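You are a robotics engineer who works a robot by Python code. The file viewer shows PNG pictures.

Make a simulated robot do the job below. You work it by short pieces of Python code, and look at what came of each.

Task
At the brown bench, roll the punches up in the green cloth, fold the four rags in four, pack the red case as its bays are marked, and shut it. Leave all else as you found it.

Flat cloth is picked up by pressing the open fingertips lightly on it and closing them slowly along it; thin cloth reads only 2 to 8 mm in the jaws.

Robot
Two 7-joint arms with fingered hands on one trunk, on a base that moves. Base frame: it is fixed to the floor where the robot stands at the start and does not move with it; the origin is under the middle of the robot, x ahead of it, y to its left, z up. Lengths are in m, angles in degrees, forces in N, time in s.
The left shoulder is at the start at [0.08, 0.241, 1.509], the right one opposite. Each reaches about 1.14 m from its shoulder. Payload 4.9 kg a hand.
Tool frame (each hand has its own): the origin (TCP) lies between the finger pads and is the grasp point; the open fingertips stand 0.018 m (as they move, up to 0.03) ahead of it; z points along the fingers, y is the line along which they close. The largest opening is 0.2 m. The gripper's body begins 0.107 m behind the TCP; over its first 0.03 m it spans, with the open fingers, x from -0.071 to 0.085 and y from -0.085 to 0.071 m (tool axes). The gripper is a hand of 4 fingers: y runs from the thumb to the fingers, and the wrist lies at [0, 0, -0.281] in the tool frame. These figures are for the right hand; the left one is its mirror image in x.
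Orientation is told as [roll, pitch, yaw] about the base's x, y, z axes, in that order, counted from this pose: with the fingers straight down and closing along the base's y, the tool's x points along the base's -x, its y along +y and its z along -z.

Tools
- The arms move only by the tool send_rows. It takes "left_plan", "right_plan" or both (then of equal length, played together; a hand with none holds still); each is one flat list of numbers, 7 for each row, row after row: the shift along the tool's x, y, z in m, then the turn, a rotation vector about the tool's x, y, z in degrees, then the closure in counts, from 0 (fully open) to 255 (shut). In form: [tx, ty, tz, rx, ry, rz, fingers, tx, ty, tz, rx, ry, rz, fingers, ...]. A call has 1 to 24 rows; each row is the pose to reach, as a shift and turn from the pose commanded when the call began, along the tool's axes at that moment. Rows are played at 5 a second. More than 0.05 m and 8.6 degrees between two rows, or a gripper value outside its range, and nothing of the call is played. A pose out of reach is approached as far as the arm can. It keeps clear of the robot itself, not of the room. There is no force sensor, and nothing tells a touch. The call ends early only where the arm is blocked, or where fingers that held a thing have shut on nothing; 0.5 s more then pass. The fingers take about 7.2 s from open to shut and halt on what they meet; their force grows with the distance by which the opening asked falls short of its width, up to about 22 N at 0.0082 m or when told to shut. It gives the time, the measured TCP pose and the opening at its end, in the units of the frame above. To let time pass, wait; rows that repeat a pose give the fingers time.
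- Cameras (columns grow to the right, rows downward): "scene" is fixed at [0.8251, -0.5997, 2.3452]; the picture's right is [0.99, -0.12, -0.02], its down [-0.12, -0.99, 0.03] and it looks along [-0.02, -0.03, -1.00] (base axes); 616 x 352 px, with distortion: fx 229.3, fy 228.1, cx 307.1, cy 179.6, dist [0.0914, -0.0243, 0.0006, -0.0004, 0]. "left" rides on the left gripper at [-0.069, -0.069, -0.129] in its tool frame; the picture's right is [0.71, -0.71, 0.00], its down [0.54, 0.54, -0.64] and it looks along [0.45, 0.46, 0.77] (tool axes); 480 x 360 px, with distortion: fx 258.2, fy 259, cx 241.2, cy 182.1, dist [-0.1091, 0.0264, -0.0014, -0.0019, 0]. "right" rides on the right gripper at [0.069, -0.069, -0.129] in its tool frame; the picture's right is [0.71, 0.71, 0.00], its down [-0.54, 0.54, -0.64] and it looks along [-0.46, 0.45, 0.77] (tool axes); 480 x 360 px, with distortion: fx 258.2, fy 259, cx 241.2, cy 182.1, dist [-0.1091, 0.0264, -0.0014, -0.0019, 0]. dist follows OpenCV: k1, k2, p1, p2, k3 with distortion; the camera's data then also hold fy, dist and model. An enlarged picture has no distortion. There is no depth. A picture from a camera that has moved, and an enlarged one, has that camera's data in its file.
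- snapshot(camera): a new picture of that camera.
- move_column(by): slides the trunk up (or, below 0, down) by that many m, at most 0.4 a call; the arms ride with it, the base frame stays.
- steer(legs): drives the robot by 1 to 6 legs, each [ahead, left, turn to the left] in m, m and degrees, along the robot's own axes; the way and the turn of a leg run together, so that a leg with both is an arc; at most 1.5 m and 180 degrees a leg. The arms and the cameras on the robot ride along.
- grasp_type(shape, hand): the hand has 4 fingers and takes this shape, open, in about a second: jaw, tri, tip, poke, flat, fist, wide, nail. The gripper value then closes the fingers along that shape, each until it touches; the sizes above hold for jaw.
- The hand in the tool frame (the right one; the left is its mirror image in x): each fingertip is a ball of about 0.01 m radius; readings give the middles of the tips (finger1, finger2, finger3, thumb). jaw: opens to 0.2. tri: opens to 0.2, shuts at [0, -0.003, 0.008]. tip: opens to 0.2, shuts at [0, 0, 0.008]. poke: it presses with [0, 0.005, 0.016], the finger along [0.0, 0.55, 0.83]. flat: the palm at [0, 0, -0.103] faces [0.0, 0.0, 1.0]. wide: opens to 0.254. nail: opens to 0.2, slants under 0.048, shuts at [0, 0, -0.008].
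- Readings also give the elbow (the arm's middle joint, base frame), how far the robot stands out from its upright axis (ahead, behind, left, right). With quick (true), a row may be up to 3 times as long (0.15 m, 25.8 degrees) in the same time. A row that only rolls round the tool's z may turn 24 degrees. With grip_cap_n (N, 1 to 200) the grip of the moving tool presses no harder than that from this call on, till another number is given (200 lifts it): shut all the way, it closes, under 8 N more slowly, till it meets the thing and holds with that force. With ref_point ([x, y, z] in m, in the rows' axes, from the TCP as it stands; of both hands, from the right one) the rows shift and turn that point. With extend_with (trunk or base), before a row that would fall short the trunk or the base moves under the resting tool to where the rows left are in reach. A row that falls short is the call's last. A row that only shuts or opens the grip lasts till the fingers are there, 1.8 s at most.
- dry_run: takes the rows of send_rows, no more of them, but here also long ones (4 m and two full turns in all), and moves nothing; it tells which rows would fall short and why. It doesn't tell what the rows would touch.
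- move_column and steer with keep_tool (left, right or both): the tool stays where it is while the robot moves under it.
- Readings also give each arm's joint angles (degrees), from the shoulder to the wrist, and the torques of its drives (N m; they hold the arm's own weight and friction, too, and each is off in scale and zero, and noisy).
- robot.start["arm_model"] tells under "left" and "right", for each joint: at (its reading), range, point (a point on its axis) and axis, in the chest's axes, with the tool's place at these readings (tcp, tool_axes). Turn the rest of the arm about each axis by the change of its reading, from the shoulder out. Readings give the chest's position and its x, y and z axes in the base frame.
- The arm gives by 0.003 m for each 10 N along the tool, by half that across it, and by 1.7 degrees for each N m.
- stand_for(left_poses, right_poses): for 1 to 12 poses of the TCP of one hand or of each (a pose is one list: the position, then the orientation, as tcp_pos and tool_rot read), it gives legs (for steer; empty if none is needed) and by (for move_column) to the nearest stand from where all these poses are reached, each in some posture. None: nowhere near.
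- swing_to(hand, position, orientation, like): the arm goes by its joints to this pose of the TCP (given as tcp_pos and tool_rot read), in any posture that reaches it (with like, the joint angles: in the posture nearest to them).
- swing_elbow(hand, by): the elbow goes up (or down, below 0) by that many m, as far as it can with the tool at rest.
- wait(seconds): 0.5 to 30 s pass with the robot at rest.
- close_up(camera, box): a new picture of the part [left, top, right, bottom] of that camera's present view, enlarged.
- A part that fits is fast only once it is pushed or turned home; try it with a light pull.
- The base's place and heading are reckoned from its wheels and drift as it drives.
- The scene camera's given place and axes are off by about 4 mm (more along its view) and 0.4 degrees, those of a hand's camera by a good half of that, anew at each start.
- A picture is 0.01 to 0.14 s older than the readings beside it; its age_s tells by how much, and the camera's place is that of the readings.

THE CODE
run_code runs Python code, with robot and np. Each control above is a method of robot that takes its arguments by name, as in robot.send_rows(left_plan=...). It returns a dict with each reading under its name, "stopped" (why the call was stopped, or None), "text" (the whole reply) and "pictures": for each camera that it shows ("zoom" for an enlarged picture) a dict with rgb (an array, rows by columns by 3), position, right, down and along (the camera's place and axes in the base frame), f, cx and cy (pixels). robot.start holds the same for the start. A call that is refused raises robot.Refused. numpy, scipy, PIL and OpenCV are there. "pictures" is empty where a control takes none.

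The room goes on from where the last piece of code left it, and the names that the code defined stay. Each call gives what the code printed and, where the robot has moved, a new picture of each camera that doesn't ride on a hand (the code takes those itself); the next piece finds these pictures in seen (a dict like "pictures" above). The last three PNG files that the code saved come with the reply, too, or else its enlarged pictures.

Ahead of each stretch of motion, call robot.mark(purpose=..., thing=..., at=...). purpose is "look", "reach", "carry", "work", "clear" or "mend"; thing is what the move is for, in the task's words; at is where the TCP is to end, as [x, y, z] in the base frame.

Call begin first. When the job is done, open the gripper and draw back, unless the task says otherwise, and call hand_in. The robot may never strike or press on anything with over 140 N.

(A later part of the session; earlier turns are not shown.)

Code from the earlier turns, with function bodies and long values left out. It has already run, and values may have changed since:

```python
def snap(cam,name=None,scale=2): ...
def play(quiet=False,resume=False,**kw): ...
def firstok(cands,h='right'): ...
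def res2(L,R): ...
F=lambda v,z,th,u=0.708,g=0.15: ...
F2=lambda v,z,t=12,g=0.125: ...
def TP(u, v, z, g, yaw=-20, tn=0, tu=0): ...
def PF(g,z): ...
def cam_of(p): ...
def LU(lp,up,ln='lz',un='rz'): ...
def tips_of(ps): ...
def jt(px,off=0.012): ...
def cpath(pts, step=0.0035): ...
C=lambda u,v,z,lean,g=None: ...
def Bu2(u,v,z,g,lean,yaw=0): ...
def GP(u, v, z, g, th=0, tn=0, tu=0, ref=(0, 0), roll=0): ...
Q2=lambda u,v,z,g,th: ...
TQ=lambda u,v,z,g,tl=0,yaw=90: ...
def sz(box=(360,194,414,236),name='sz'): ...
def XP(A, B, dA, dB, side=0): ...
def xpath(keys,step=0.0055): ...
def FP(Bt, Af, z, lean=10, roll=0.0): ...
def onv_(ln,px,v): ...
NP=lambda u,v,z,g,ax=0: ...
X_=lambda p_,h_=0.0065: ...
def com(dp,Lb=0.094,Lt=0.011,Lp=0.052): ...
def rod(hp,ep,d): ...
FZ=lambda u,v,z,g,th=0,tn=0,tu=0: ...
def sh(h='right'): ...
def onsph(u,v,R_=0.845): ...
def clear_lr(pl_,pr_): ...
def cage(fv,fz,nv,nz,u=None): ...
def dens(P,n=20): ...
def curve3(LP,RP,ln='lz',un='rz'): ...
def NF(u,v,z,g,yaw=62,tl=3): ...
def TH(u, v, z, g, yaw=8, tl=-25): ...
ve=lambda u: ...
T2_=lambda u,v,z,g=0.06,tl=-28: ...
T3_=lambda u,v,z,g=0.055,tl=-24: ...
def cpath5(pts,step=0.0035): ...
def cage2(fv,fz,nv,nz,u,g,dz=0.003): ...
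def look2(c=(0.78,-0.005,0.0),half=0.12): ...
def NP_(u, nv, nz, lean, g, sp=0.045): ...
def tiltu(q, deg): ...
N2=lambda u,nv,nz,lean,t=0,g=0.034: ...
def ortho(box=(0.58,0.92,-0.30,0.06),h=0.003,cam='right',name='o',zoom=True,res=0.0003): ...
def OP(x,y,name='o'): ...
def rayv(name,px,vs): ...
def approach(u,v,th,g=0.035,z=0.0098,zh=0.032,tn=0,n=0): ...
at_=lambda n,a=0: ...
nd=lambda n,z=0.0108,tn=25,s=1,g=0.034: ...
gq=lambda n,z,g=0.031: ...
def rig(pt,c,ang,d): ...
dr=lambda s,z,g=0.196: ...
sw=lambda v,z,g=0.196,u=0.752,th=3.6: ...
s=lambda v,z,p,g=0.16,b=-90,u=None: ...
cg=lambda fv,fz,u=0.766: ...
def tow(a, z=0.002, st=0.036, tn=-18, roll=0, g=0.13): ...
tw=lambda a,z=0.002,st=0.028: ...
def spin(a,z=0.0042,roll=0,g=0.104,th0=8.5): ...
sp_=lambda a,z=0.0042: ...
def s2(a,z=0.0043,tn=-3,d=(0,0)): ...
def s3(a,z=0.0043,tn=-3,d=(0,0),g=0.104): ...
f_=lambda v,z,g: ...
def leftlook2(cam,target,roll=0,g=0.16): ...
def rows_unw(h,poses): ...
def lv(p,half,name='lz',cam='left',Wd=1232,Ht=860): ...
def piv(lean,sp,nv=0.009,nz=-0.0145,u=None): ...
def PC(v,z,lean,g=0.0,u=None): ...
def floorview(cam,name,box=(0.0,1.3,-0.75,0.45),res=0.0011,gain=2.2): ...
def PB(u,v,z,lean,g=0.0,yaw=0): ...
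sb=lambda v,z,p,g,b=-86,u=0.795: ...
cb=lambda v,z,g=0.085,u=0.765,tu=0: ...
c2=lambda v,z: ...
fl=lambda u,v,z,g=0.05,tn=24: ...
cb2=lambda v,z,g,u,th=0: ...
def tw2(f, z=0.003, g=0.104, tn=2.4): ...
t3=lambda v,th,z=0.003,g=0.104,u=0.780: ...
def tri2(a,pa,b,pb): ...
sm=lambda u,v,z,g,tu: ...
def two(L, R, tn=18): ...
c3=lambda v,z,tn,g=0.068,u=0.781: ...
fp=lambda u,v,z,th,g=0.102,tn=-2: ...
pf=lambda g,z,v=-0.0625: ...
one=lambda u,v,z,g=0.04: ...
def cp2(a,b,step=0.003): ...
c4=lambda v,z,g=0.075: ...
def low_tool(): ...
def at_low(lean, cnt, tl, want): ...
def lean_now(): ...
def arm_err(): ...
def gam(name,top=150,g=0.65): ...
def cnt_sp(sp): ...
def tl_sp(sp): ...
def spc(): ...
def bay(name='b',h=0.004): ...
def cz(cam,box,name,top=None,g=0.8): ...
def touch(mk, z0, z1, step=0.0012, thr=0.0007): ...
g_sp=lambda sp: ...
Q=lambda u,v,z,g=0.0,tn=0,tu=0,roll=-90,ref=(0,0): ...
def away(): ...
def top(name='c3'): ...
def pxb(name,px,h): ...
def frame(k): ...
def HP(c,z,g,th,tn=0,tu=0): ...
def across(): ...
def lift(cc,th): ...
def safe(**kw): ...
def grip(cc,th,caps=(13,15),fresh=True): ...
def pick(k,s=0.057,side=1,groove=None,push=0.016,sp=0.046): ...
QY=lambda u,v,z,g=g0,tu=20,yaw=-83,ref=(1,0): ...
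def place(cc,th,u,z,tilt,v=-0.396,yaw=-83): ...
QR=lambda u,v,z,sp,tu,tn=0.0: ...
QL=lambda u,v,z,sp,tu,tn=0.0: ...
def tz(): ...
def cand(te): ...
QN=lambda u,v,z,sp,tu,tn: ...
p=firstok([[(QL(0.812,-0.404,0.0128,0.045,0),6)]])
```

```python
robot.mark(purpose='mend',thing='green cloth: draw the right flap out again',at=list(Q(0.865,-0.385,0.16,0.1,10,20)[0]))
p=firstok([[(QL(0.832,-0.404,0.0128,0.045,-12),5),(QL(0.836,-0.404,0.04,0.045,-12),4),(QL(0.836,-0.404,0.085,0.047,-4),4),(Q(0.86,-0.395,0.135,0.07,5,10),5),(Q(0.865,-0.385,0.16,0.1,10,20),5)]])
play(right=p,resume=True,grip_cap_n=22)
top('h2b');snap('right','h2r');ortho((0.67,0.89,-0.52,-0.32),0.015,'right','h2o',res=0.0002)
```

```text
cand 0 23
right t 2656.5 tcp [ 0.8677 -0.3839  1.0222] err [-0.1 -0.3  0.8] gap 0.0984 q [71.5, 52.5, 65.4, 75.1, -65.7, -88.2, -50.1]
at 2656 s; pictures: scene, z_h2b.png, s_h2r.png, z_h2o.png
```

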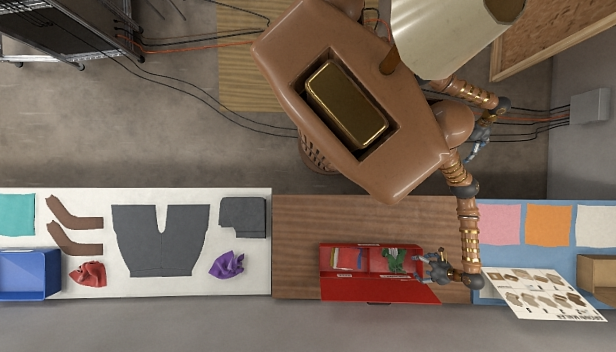

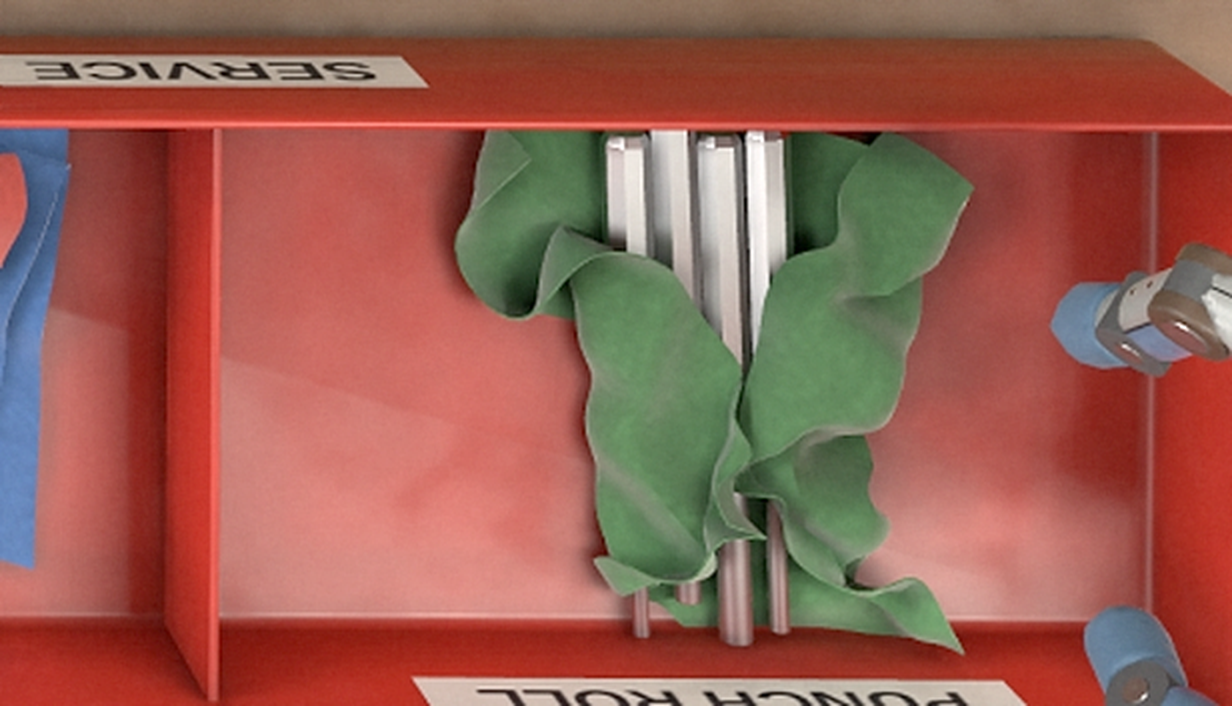

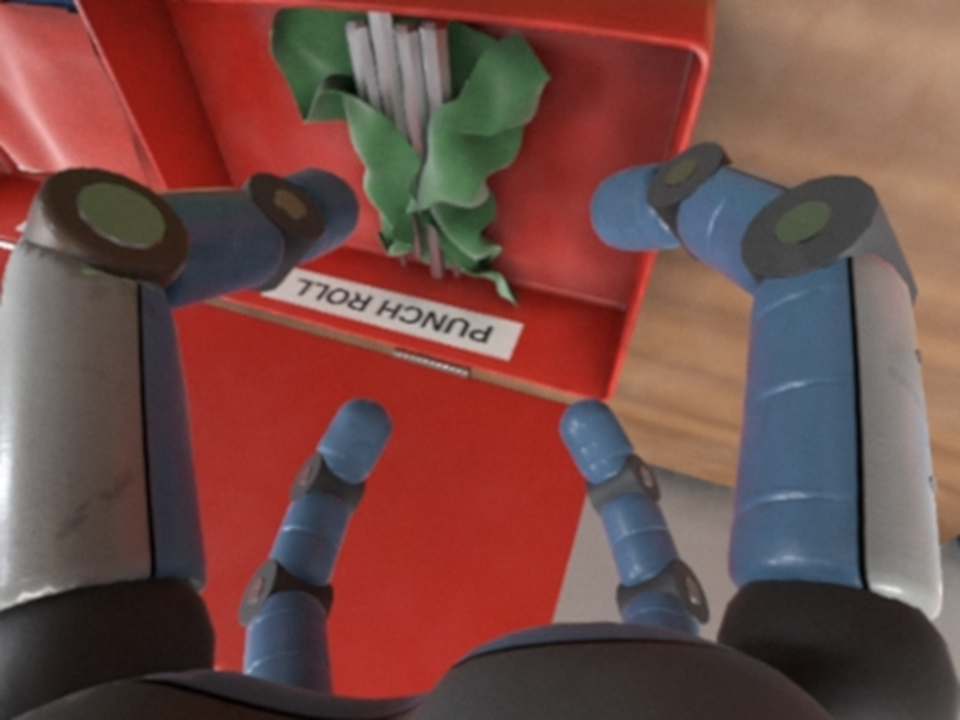

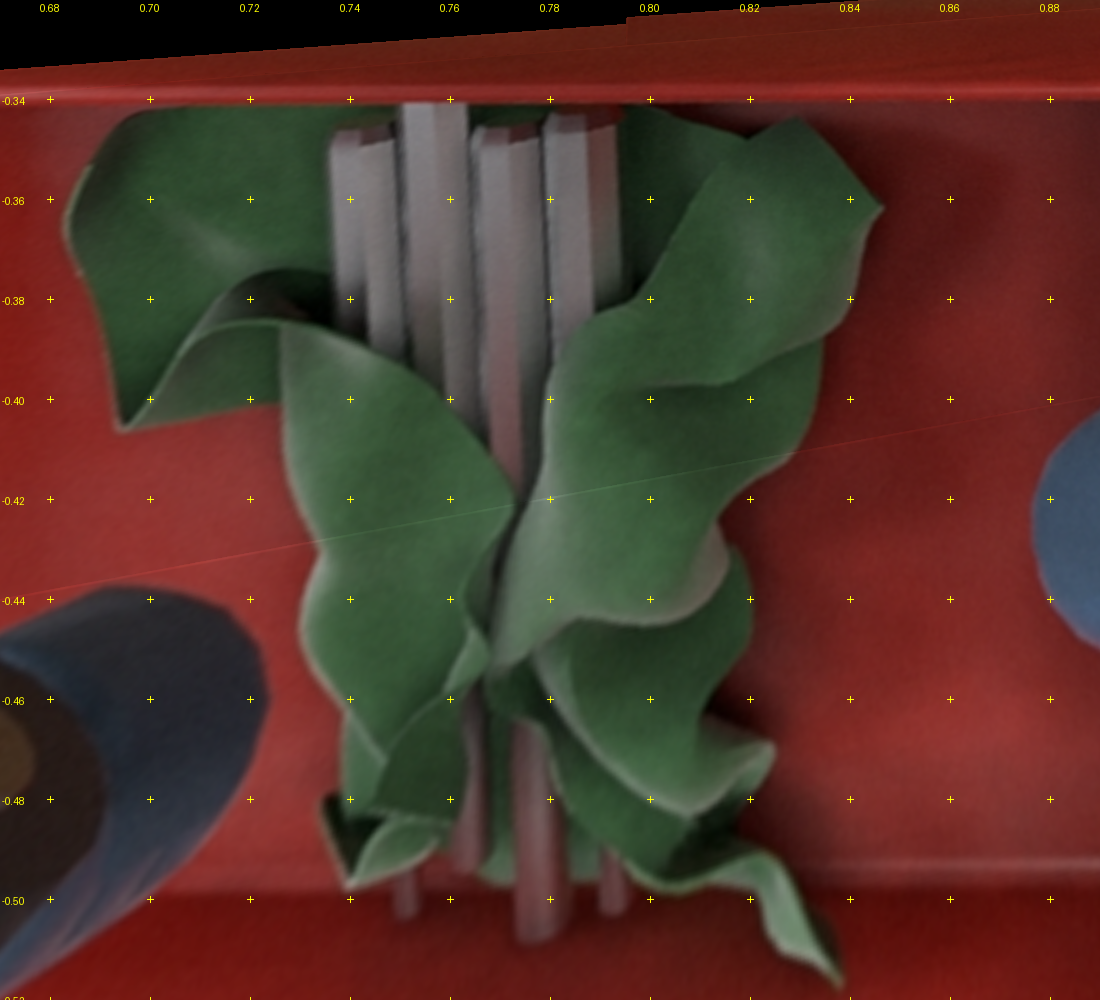

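```python
robot.mark(purpose='work',thing='green cloth: inner turn over the punches',at=list(QL(0.803,-0.40,0.030,0.062,-20)[0]))
S=0.062;V=-0.400
for t in(-30,-26):
    p=firstok([[(Q(0.77,-0.40,0.125,g_sp(0.07),3,3),6),(QL(0.677,V,0.07,S,-10),6),(QL(0.674,V,0.03,S,-15),4),(QL(0.674,V,0.0125,S,-15),4),(QL(0.700,V,0.0135,S,t),6),(QL(0.722,V,0.0145,S,t),5),(QL(0.735,V,0.0145,S,t),4)]])
    if p:break
play(right=p[:-15],resume=True,grip_cap_n=22);print(across(),arm_err());snap('right','h3ar')
play(right=p[-15:-4],resume=True);print(across(),arm_err());snap('right','h3br')
play(right=p[-4:],resume=True);print(across(),arm_err());snap('right','h3cr')
p=firstok([[(QL(0.737,V,0.021,S,t),2),(QL(0.743,V,0.028,S,t),2),(QL(0.753,V,0.0315,S,t+3),3),(QL(0.778,V,0.0305,S,-22),5),(QL(0.803,V,0.030,S,-20),5)]])
play(right=p,resume=True);print(across(),arm_err());snap('right','h3dr')
robot.mark(purpose='clear',thing='green cloth',at=list(Q(0.865,-0.385,0.16,0.1,10,20)[0]))
p=firstok([[(QL(0.808,V,0.05,S,-16),3),(QL(0.815,V,0.09,S,-5),4),(Q(0.86,-0.395,0.135,0.08,5,10),4),(Q(0.865,-0.385,0.16,0.1,10,20),5)]]);play(right=p,resume=True)
top('h3b');snap('right','h3r');ortho((0.67,0.89,-0.52,-0.32),0.015,'right','h3o',res=0.0002)
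```

```text
cand 0 35
right t 2660.9 tcp [ 0.7018 -0.4005  0.8823] err [-0.2 -0.5  0. ] gap 0.0687 q [98.8, 53.9, 82.8, 64.6, -41.2, -88.9, -77.9]
(np.float64(0.0625), np.float64(0.0612), np.float64(0.062), np.float64(0.0626)) [-0.0001 -0.0005  0.    ]
right t 2663.5 tcp [ 0.7443 -0.4004  0.8913] err [-0.6 -0.3  0.4] gap 0.0687 q [101.7, 55.8, 87.4, 61.7, -33.5, -94.0, -81.2]
(np.float64(0.0625), np.float64(0.0612), np.float64(0.062), np.float64(0.0626)) [-0.0006 -0.0004  0.0004]
right t 2664.7 tcp [ 0.757  -0.4004  0.8915] err [-0.9 -0.3  0.6] gap 0.069 q [100.4, 55.7, 87.5, 61.9, -33.2, -93.6, -80.3]
(np.float64(0.0629), np.float64(0.0616), np.float64(0.062), np.float64(0.0629)) [-0.0008 -0.0004  0.0006]
cand 0 17
right t 2668.6 tcp [ 0.829  -0.4     0.9026] err [-0.4  0.   0.5] gap 0.0684 q [90.2, 56.9, 85.8, 64.9, -39.7, -88.6, -71.2]
(np.float64(0.0629), np.float64(0.0622), np.float64(0.062), np.float64(0.0617)) [-0.0004 -0.      0.0005]
cand 0 16
right t 2672.3 tcp [ 0.8677 -0.3834  1.022 ] err [0.  0.2 0.6] gap 0.0984 q [71.0, 53.1, 66.6, 75.2, -67.0, -87.4, -50.1]
at 2672 s; pictures: scene, z_h3b.png, s_h3r.png, z_h3o.png
```

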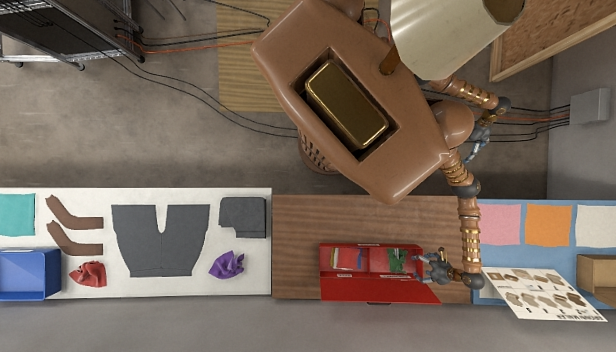

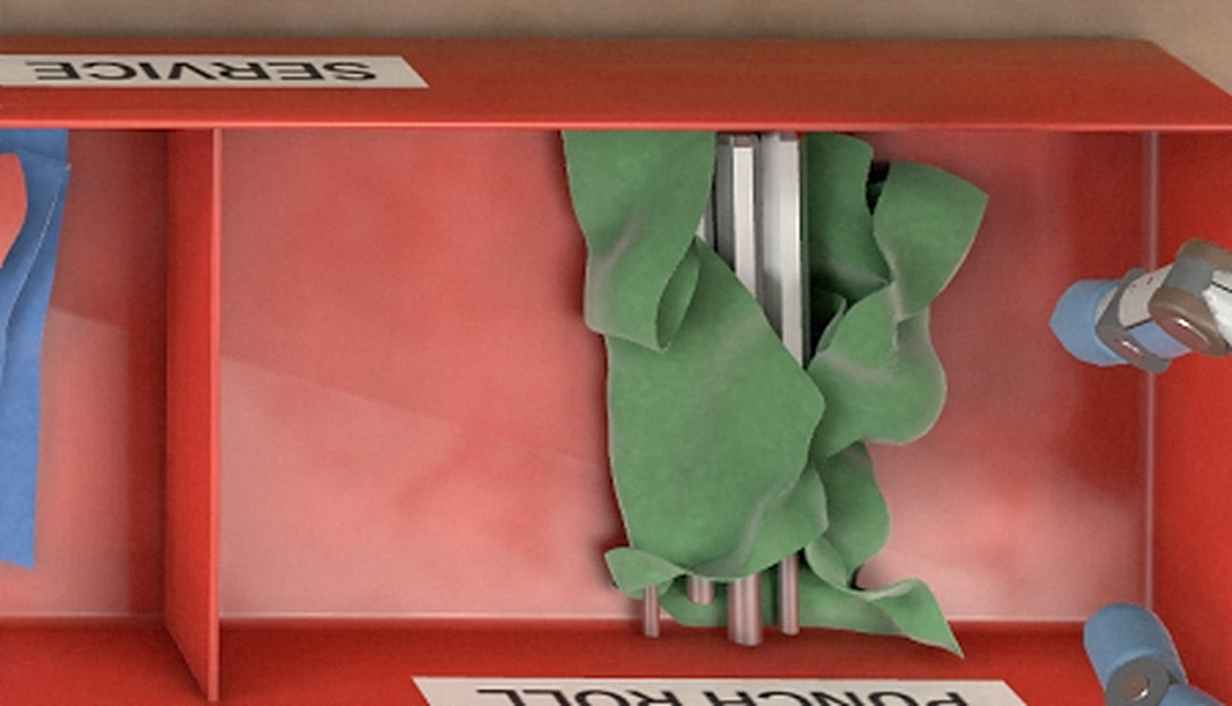

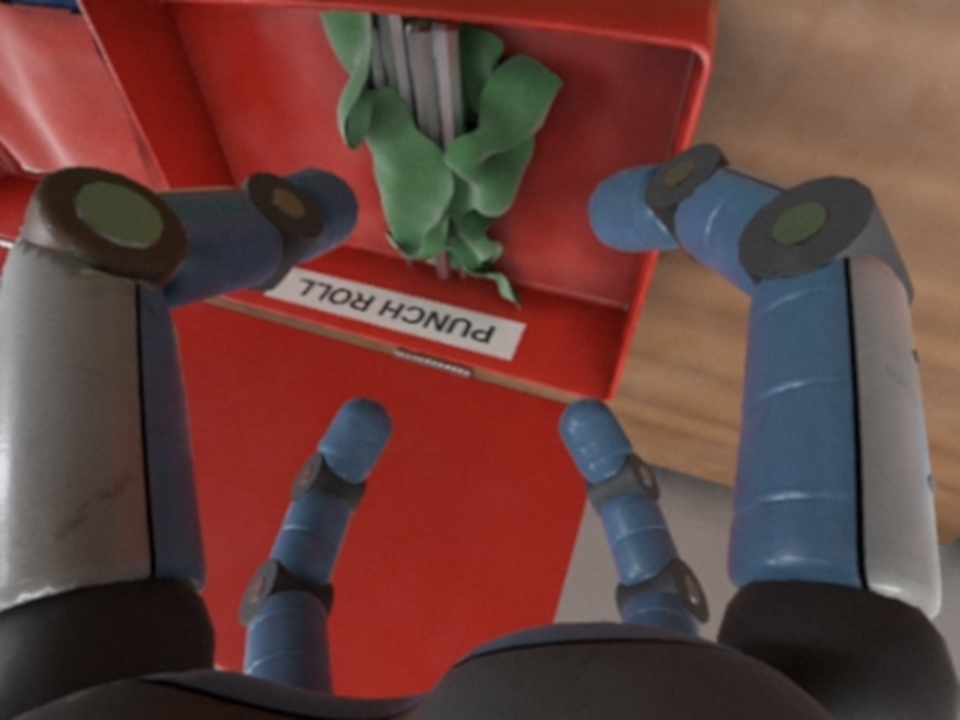

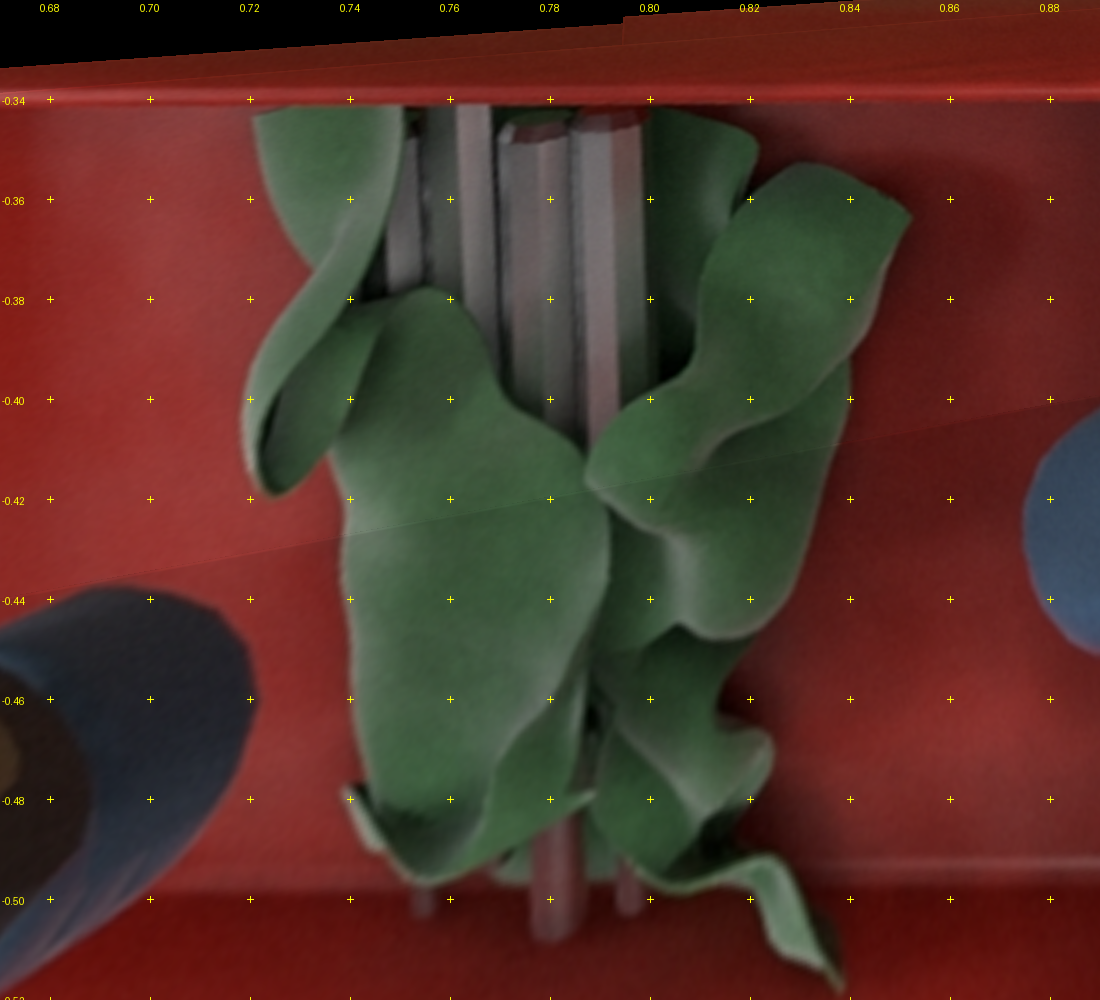

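```python
robot.mark(purpose='work',thing='green cloth: inner turn over the punch heads',at=list(QR(0.803,-0.381,0.030,0.028,0)[0]))
S=0.028;V=-0.382
p=firstok([[(Q(0.77,-0.395,0.125,g_sp(0.05),3,3),7),(QR(0.708,V,0.075,S,0),8),(QR(0.708,V,0.035,S,2),4),(QR(0.710,V,0.0145,S,2),4),(QR(0.728,V,0.0145,S,2),4),(QR(0.740,V,0.0150,S,2),4)]])
play(right=p,resume=True,grip_cap_n=22);print(across(),arm_err());snap('right','h4ar')
p=firstok([[(QR(0.742,V,0.022,S,2),2),(QR(0.748,V,0.030,S,2),2),(QR(0.758,V,0.034,S,2),3),(QR(0.780,V,0.0315,S,0),5),(QR(0.803,V,0.030,S,0),5)]])
play(right=p,resume=True);print(across(),arm_err());snap('right','h4br')
robot.mark(purpose='clear',thing='green cloth',at=list(Q(0.865,-0.385,0.16,0.1,10,20)[0]))
p=firstok([[(QR(0.812,V,0.048,S,0),3),(QR(0.83,V-0.004,0.09,0.035,2),4),(Q(0.86,-0.395,0.135,0.07,5,10),6),(Q(0.865,-0.385,0.16,0.1,10,20),5)]]);play(right=p,resume=True)
top('h4b');snap('right','h4r');ortho((0.67,0.89,-0.52,-0.32),0.015,'right','h4o',res=0.0002)
```

```text
cand 0 31
right t 2679.5 tcp [ 0.7252 -0.3821  0.8782] err [-1.1  0.   0.7] gap 0.0204 q [88.3, 50.4, 78.4, 68.1, -50.9, -84.1, -66.6]
(np.float64(0.0263), np.float64(0.0273), np.float64(0.0282), np.float64(0.0281)) [-0.0011 -0.0001  0.0007]
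cand 0 17
right t 2683.2 tcp [ 0.7885 -0.3823  0.8926] err [-0.5 -0.3  0.6] gap 0.0204 q [84.6, 52.4, 78.6, 67.5, -51.2, -85.0, -62.5]
(np.float64(0.0284), np.float64(0.0305), np.float64(0.0284), np.float64(0.0279)) [-0.0005 -0.0003  0.0006]
cand 0 18
right t 2687.5 tcp [ 0.8676 -0.3839  1.0222] err [-0.2 -0.3  0.8] gap 0.1002 q [70.9, 53.5, 67.3, 75.3, -67.3, -87.0, -50.4]
at 2688 s; pictures: scene, z_h4b.png, s_h4r.png, z_h4o.png
```

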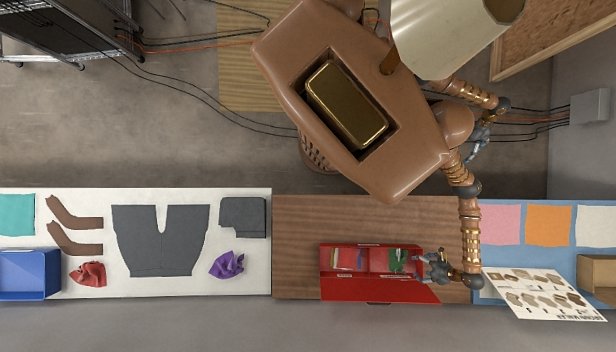

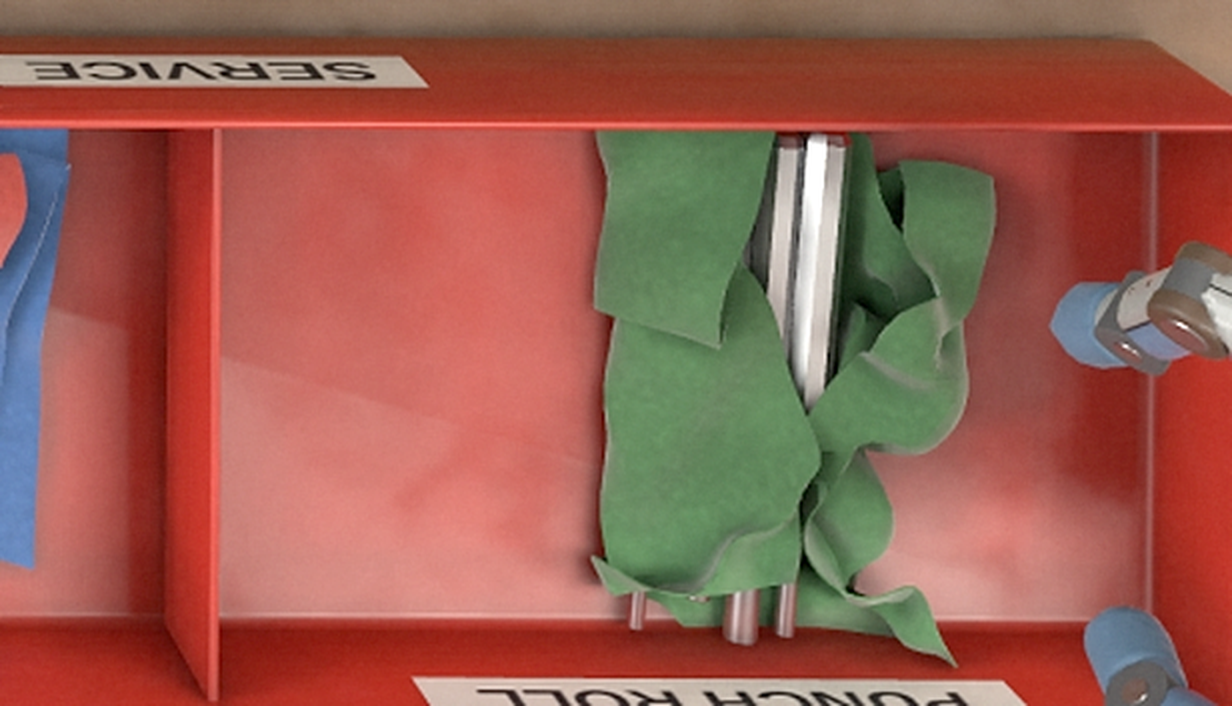

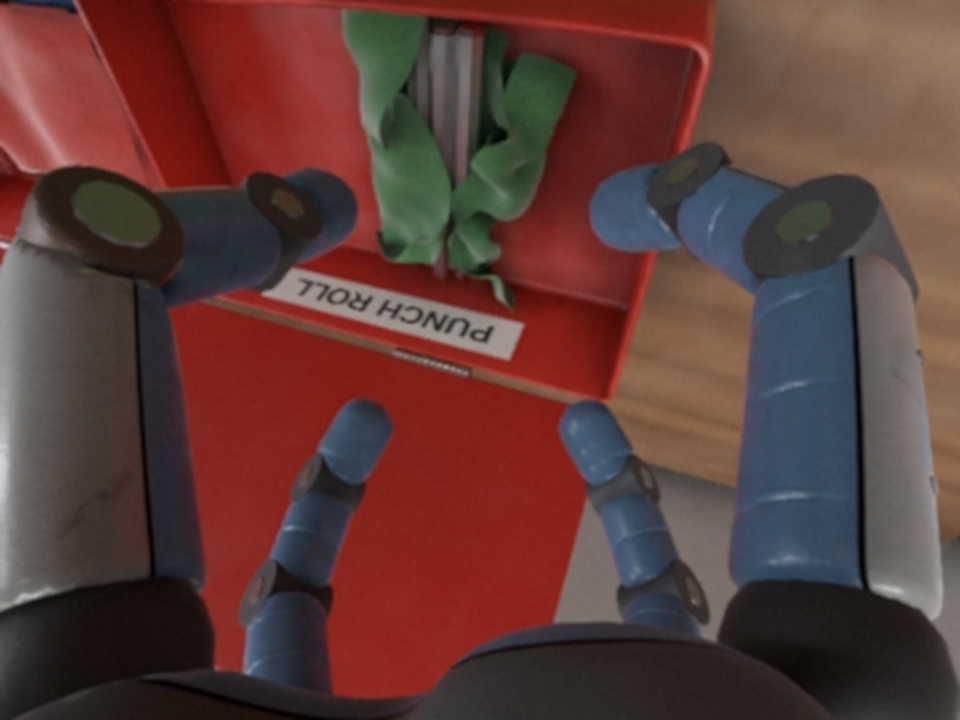

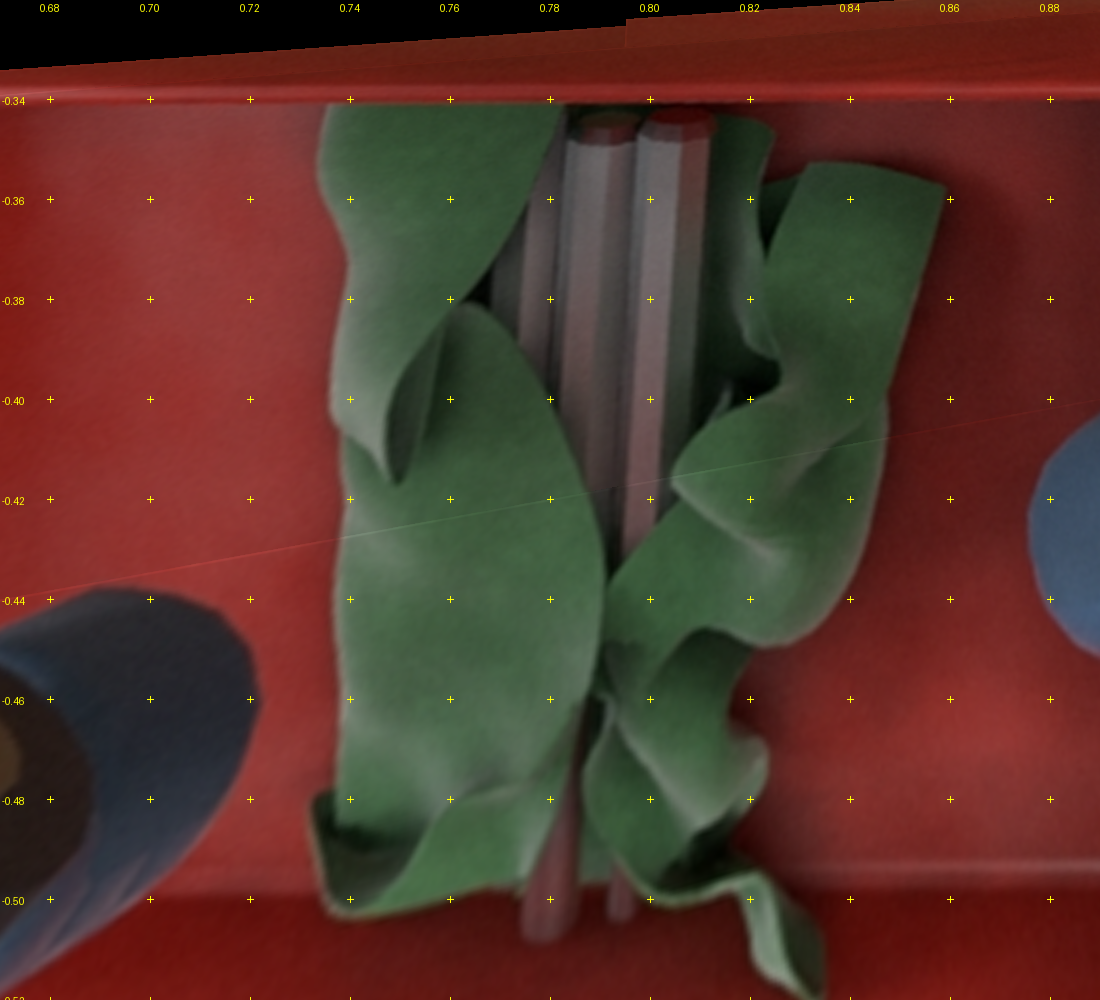

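```python
robot.mark(purpose='reach',thing='green cloth: right hem',at=list(QL(0.821,-0.412,0.015,0,-25)[0]))
V=-0.412;U=0.821
p=firstok([[(QL(0.815,V+0.005,0.11,0.065,-3),6),(QL(U,V,0.045,0.056,-22),6),(QL(U,V,0.0165,0.056,-25),5)]+[(QL(U,V,z,sp,-25),3) for z,sp in zip((0.0163,0.016,0.0157,0.0155),(0.046,0.037,0.028,0.018))]+[(QL(U,V,0.014,0,-25),2),(QL(U,V,0.014,0,-25),2)]])
play(right=p[:-16],resume=True,grip_cap_n=22);print(across(),arm_err());snap('right','h5ar')
play(right=p[-16:],resume=True);print(across(),arm_err());snap('right','h5br')
robot.mark(purpose='work',thing='green cloth: outer turn over the punches',at=list(QL(0.76,V,0.04,0,-20)[0]))
p=firstok([[(QL(U+0.002,V,0.03,0,-22),3),(QL(U-0.003,V,0.048,0,-15),3)]]);play(right=p,resume=True);print(across(),arm_err());snap('right','h5cr')
if max(across())>0.0155:
    p=firstok([[(QL(0.80,V,0.054,0,-8),4),(QL(0.782,V,0.051,0,0),4)]]);play(right=p,resume=True);print(across(),arm_err())
top('h5d');snap('right','h5dr')
```

```text
cand 0 33
right t 2691.4 tcp [ 0.8427 -0.4121  0.8901] err [-0.3 -0.1  0.5] gap 0.06 q [93.7, 57.5, 87.3, 59.1, -36.9, -86.6, -72.1]
(np.float64(0.0571), np.float64(0.0547), np.float64(0.0562), np.float64(0.0572)) [-0.0003 -0.0001  0.0005]
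right t 2694.9 tcp [ 0.8239 -0.4124  0.8799] err [ 0.1 -0.4  1.8] gap 0.0246 q [95.7, 56.6, 86.8, 57.9, -36.4, -86.3, -73.1]
(np.float64(0.0175), np.float64(0.0157), np.float64(0.0154), np.float64(0.0175)) [ 0.0002 -0.0004  0.0018]
cand 0 6
right t 2697.0 tcp [ 0.8223 -0.4128  0.9116] err [-0.2 -0.8  0.1] gap 0.0201 q [90.6, 57.8, 83.3, 63.1, -44.0, -87.0, -68.3]
(np.float64(0.0176), np.float64(0.016), np.float64(0.0145), np.float64(0.0184)) [-0.0001 -0.0008  0.0001]
cand 0 8
right t 2699.7 tcp [ 0.7889 -0.4127  0.9133] err [ 0.1 -0.7  0.3] gap 0.0195 q [88.8, 55.5, 76.5, 62.6, -53.4, -84.8, -61.4]
(np.float64(0.0183), np.float64(0.0137), np.float64(0.0137), np.float64(0.0175)) [ 0.0002 -0.0007  0.0003]
at 2700 s; pictures: scene, s_h5cr.png, z_h5d.png, s_h5dr.png
```

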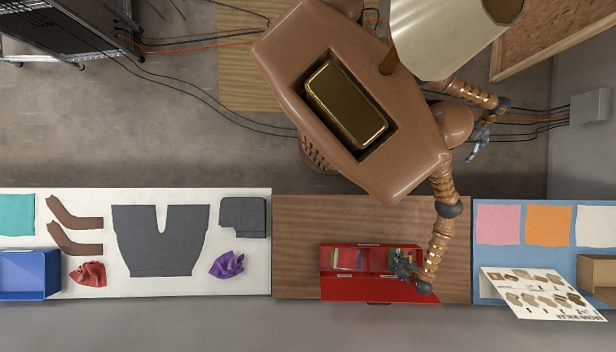

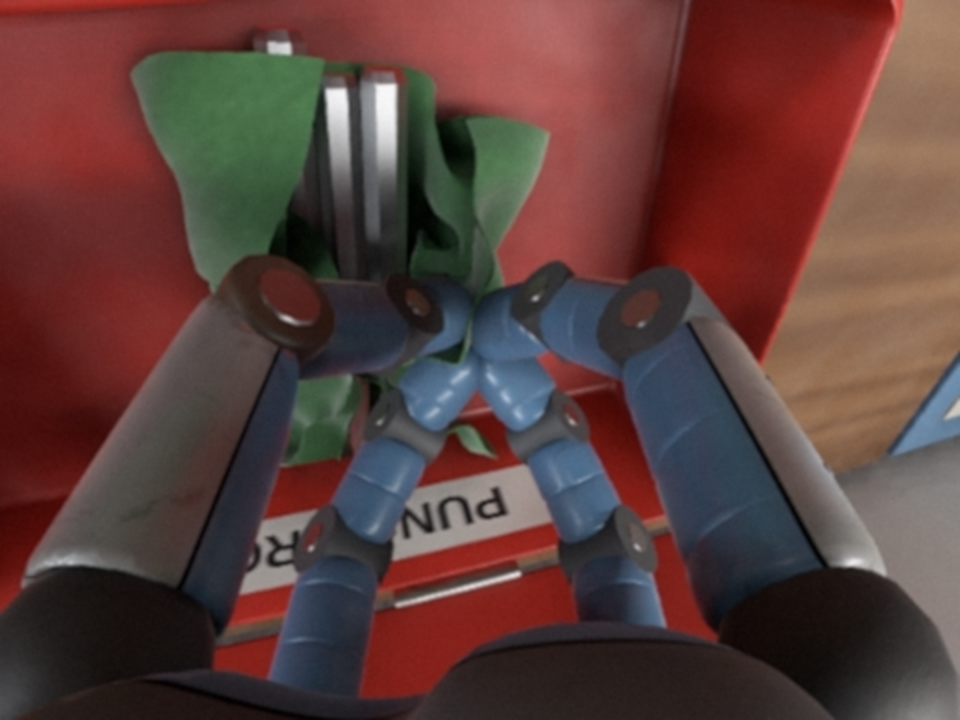

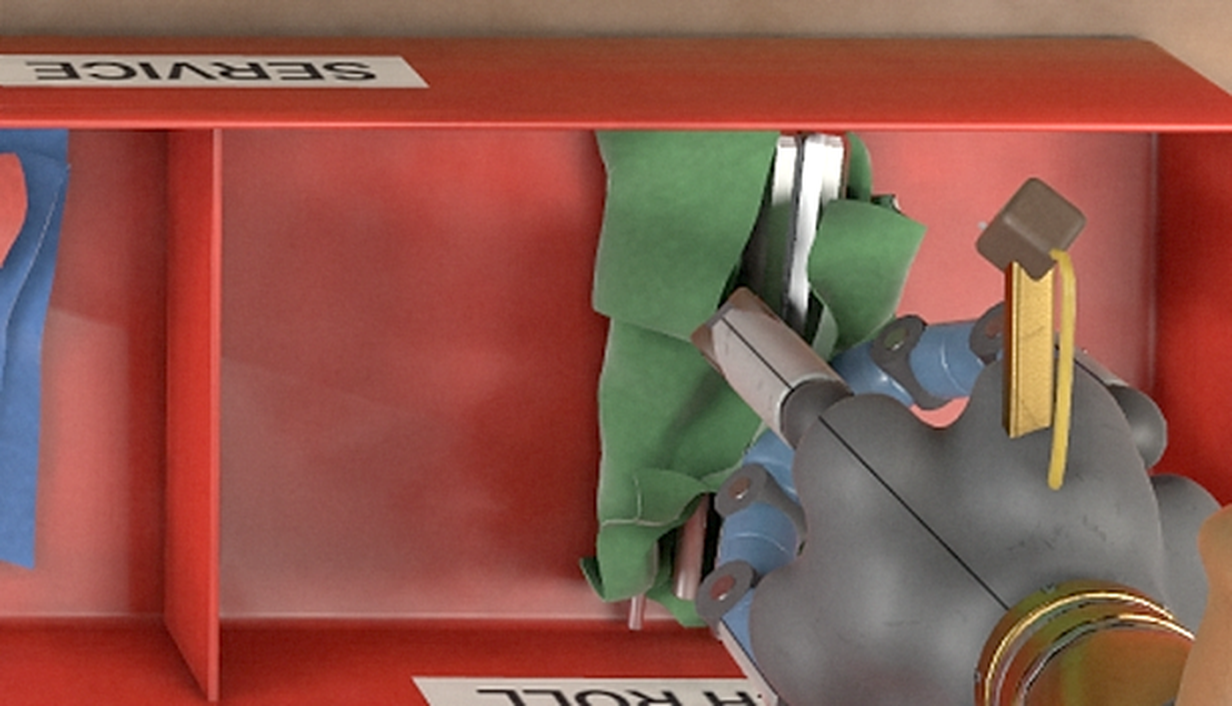

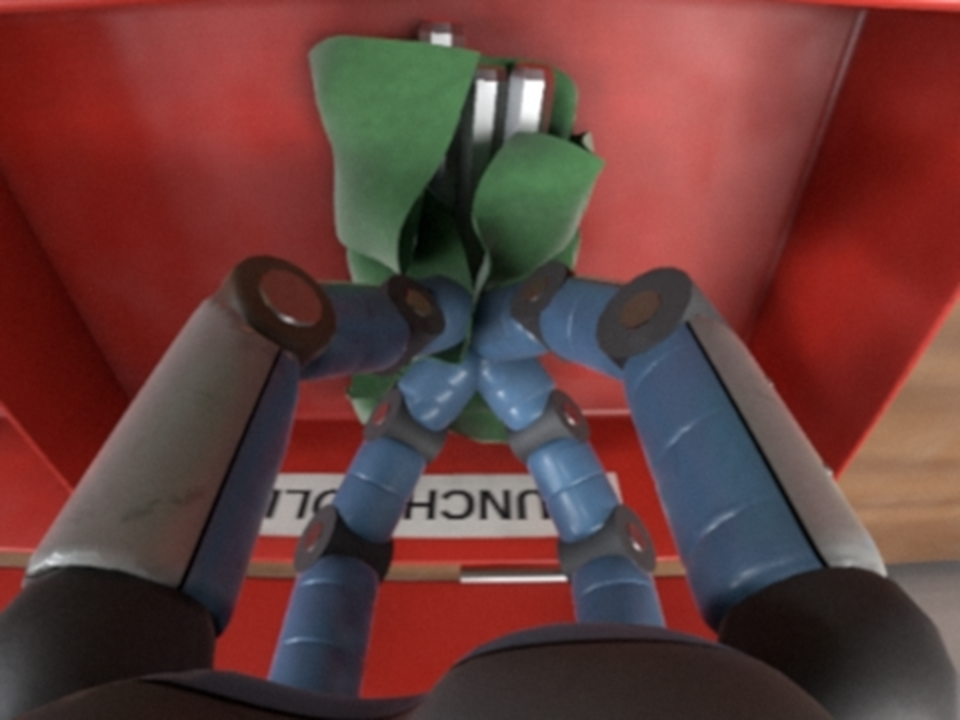

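```python
robot.mark(purpose='work',thing='green cloth: outer turn over the punches',at=list(QL(0.745,V,0.038,0,0)[0]))
p=firstok([[(QL(0.770,-0.411,0.055,0,0),3),(QL(0.757,-0.410,0.052,0,0),3)]]);play(right=p,resume=True,grip_cap_n=22);print(across(),arm_err());top('h6a');snap('right','h6ar')
p=firstok([[(QL(0.747,-0.410,0.043,0,0),3),(QL(0.742,-0.410,0.036,0,0),3)]]);play(right=p,resume=True);print(across(),arm_err());top('h6b');snap('right','h6br')
```

```text
cand 0 6
right t 2701.4 tcp [ 0.7629 -0.4104  0.9136] err [-0.8 -0.3 -0.4] gap 0.0195 q [89.7, 54.7, 76.5, 64.5, -52.5, -85.7, -64.0]
(np.float64(0.0183), np.float64(0.0137), np.float64(0.0137), np.float64(0.0175)) [-0.0008 -0.0004 -0.0004]
cand 0 6
right t 2704.4 tcp [ 0.7486 -0.4102  0.8979] err [-0.1 -0.2 -0.1] gap 0.0195 q [91.1, 54.2, 77.6, 63.1, -52.6, -83.8, -64.9]
(np.float64(0.0183), np.float64(0.0137), np.float64(0.0137), np.float64(0.0175)) [-0.0001 -0.0002 -0.0001]
at 2704 s; pictures: scene, s_h6ar.png, z_h6b.png, s_h6br.png
```

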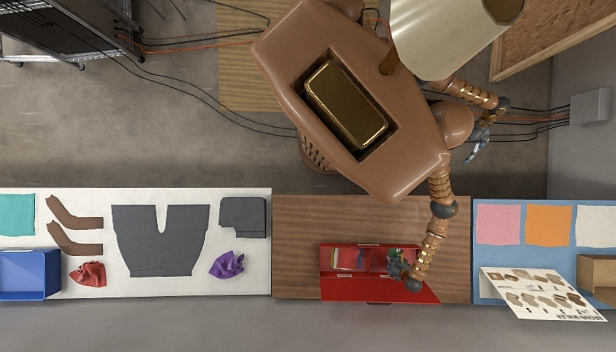

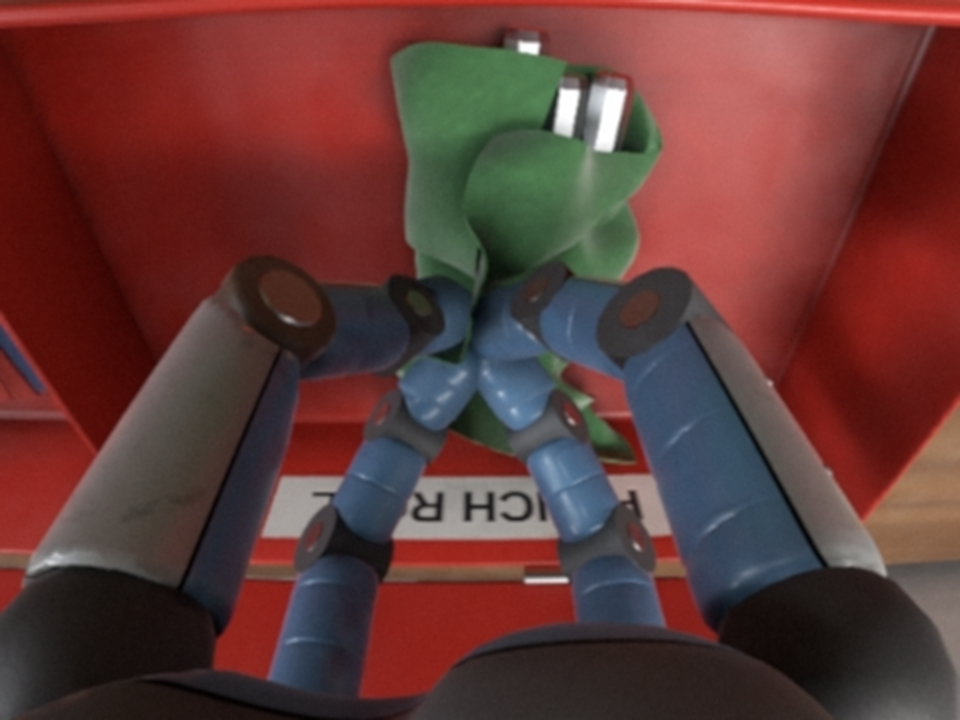

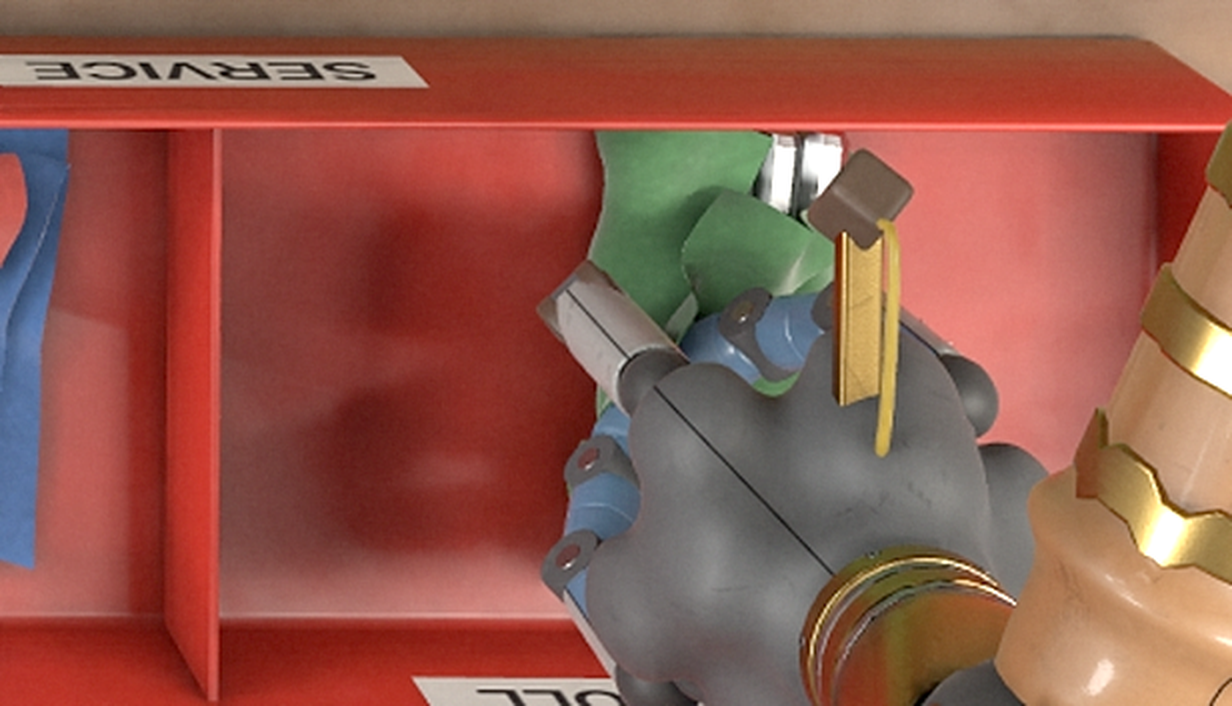

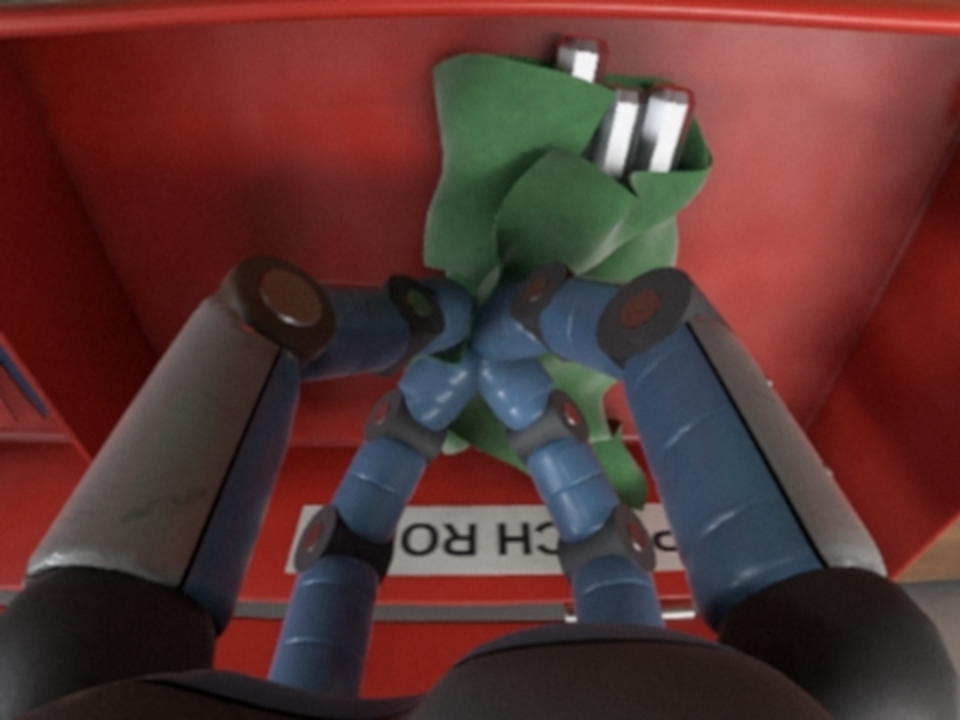

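```python
robot.mark(purpose='work',thing='green cloth: outer turn snug',at=list(QL(0.730,-0.41,0.027,0,-15)[0]))
p=firstok([[(QL(0.735,-0.410,0.031,0,-8),3),(QL(0.731,-0.410,0.027,0,-16),3)]]);play(right=p,resume=True,grip_cap_n=22);print(across(),arm_err());top('h7a');snap('right','h7ar')
robot.mark(purpose='clear',thing='green cloth',at=list(Q(0.865,-0.385,0.16,0.1,10,20)[0]))
p=firstok([[(QL(0.727,-0.410,0.027,0.024,t),4),(QL(0.722,-0.410,0.028,0.040,t),5),(QL(0.716,-0.410,0.04,0.046,t),3),(QL(0.716,-0.408,0.075,0.05,t+10),4),(Q(0.78,-0.40,0.13,0.07,3,3),6),(Q(0.865,-0.385,0.16,0.1,10,20),7)] for t in(-22,-17)]);play(right=p,resume=True)
top('h7b');snap('right','h7r');ortho((0.67,0.89,-0.52,-0.32),0.02,'right','h7o',res=0.0002)
```

```text
cand 0 6
right t 2705.9 tcp [ 0.7349 -0.4109  0.8913] err [-0.4 -0.8  0.8] gap 0.0195 q [97.8, 55.7, 83.2, 62.6, -42.1, -88.2, -75.5]
(np.float64(0.0183), np.float64(0.0137), np.float64(0.0137), np.float64(0.0175)) [-0.0003 -0.0009  0.0008]
cand 0 29
right t 2713.6 tcp [ 0.868  -0.3836  1.0217] err [ 0.3 -0.1  0.3] gap 0.0987 q [70.9, 53.5, 67.3, 74.9, -67.5, -87.0, -50.2]
at 2714 s; pictures: scene, z_h7b.png, s_h7r.png, z_h7o.png
```

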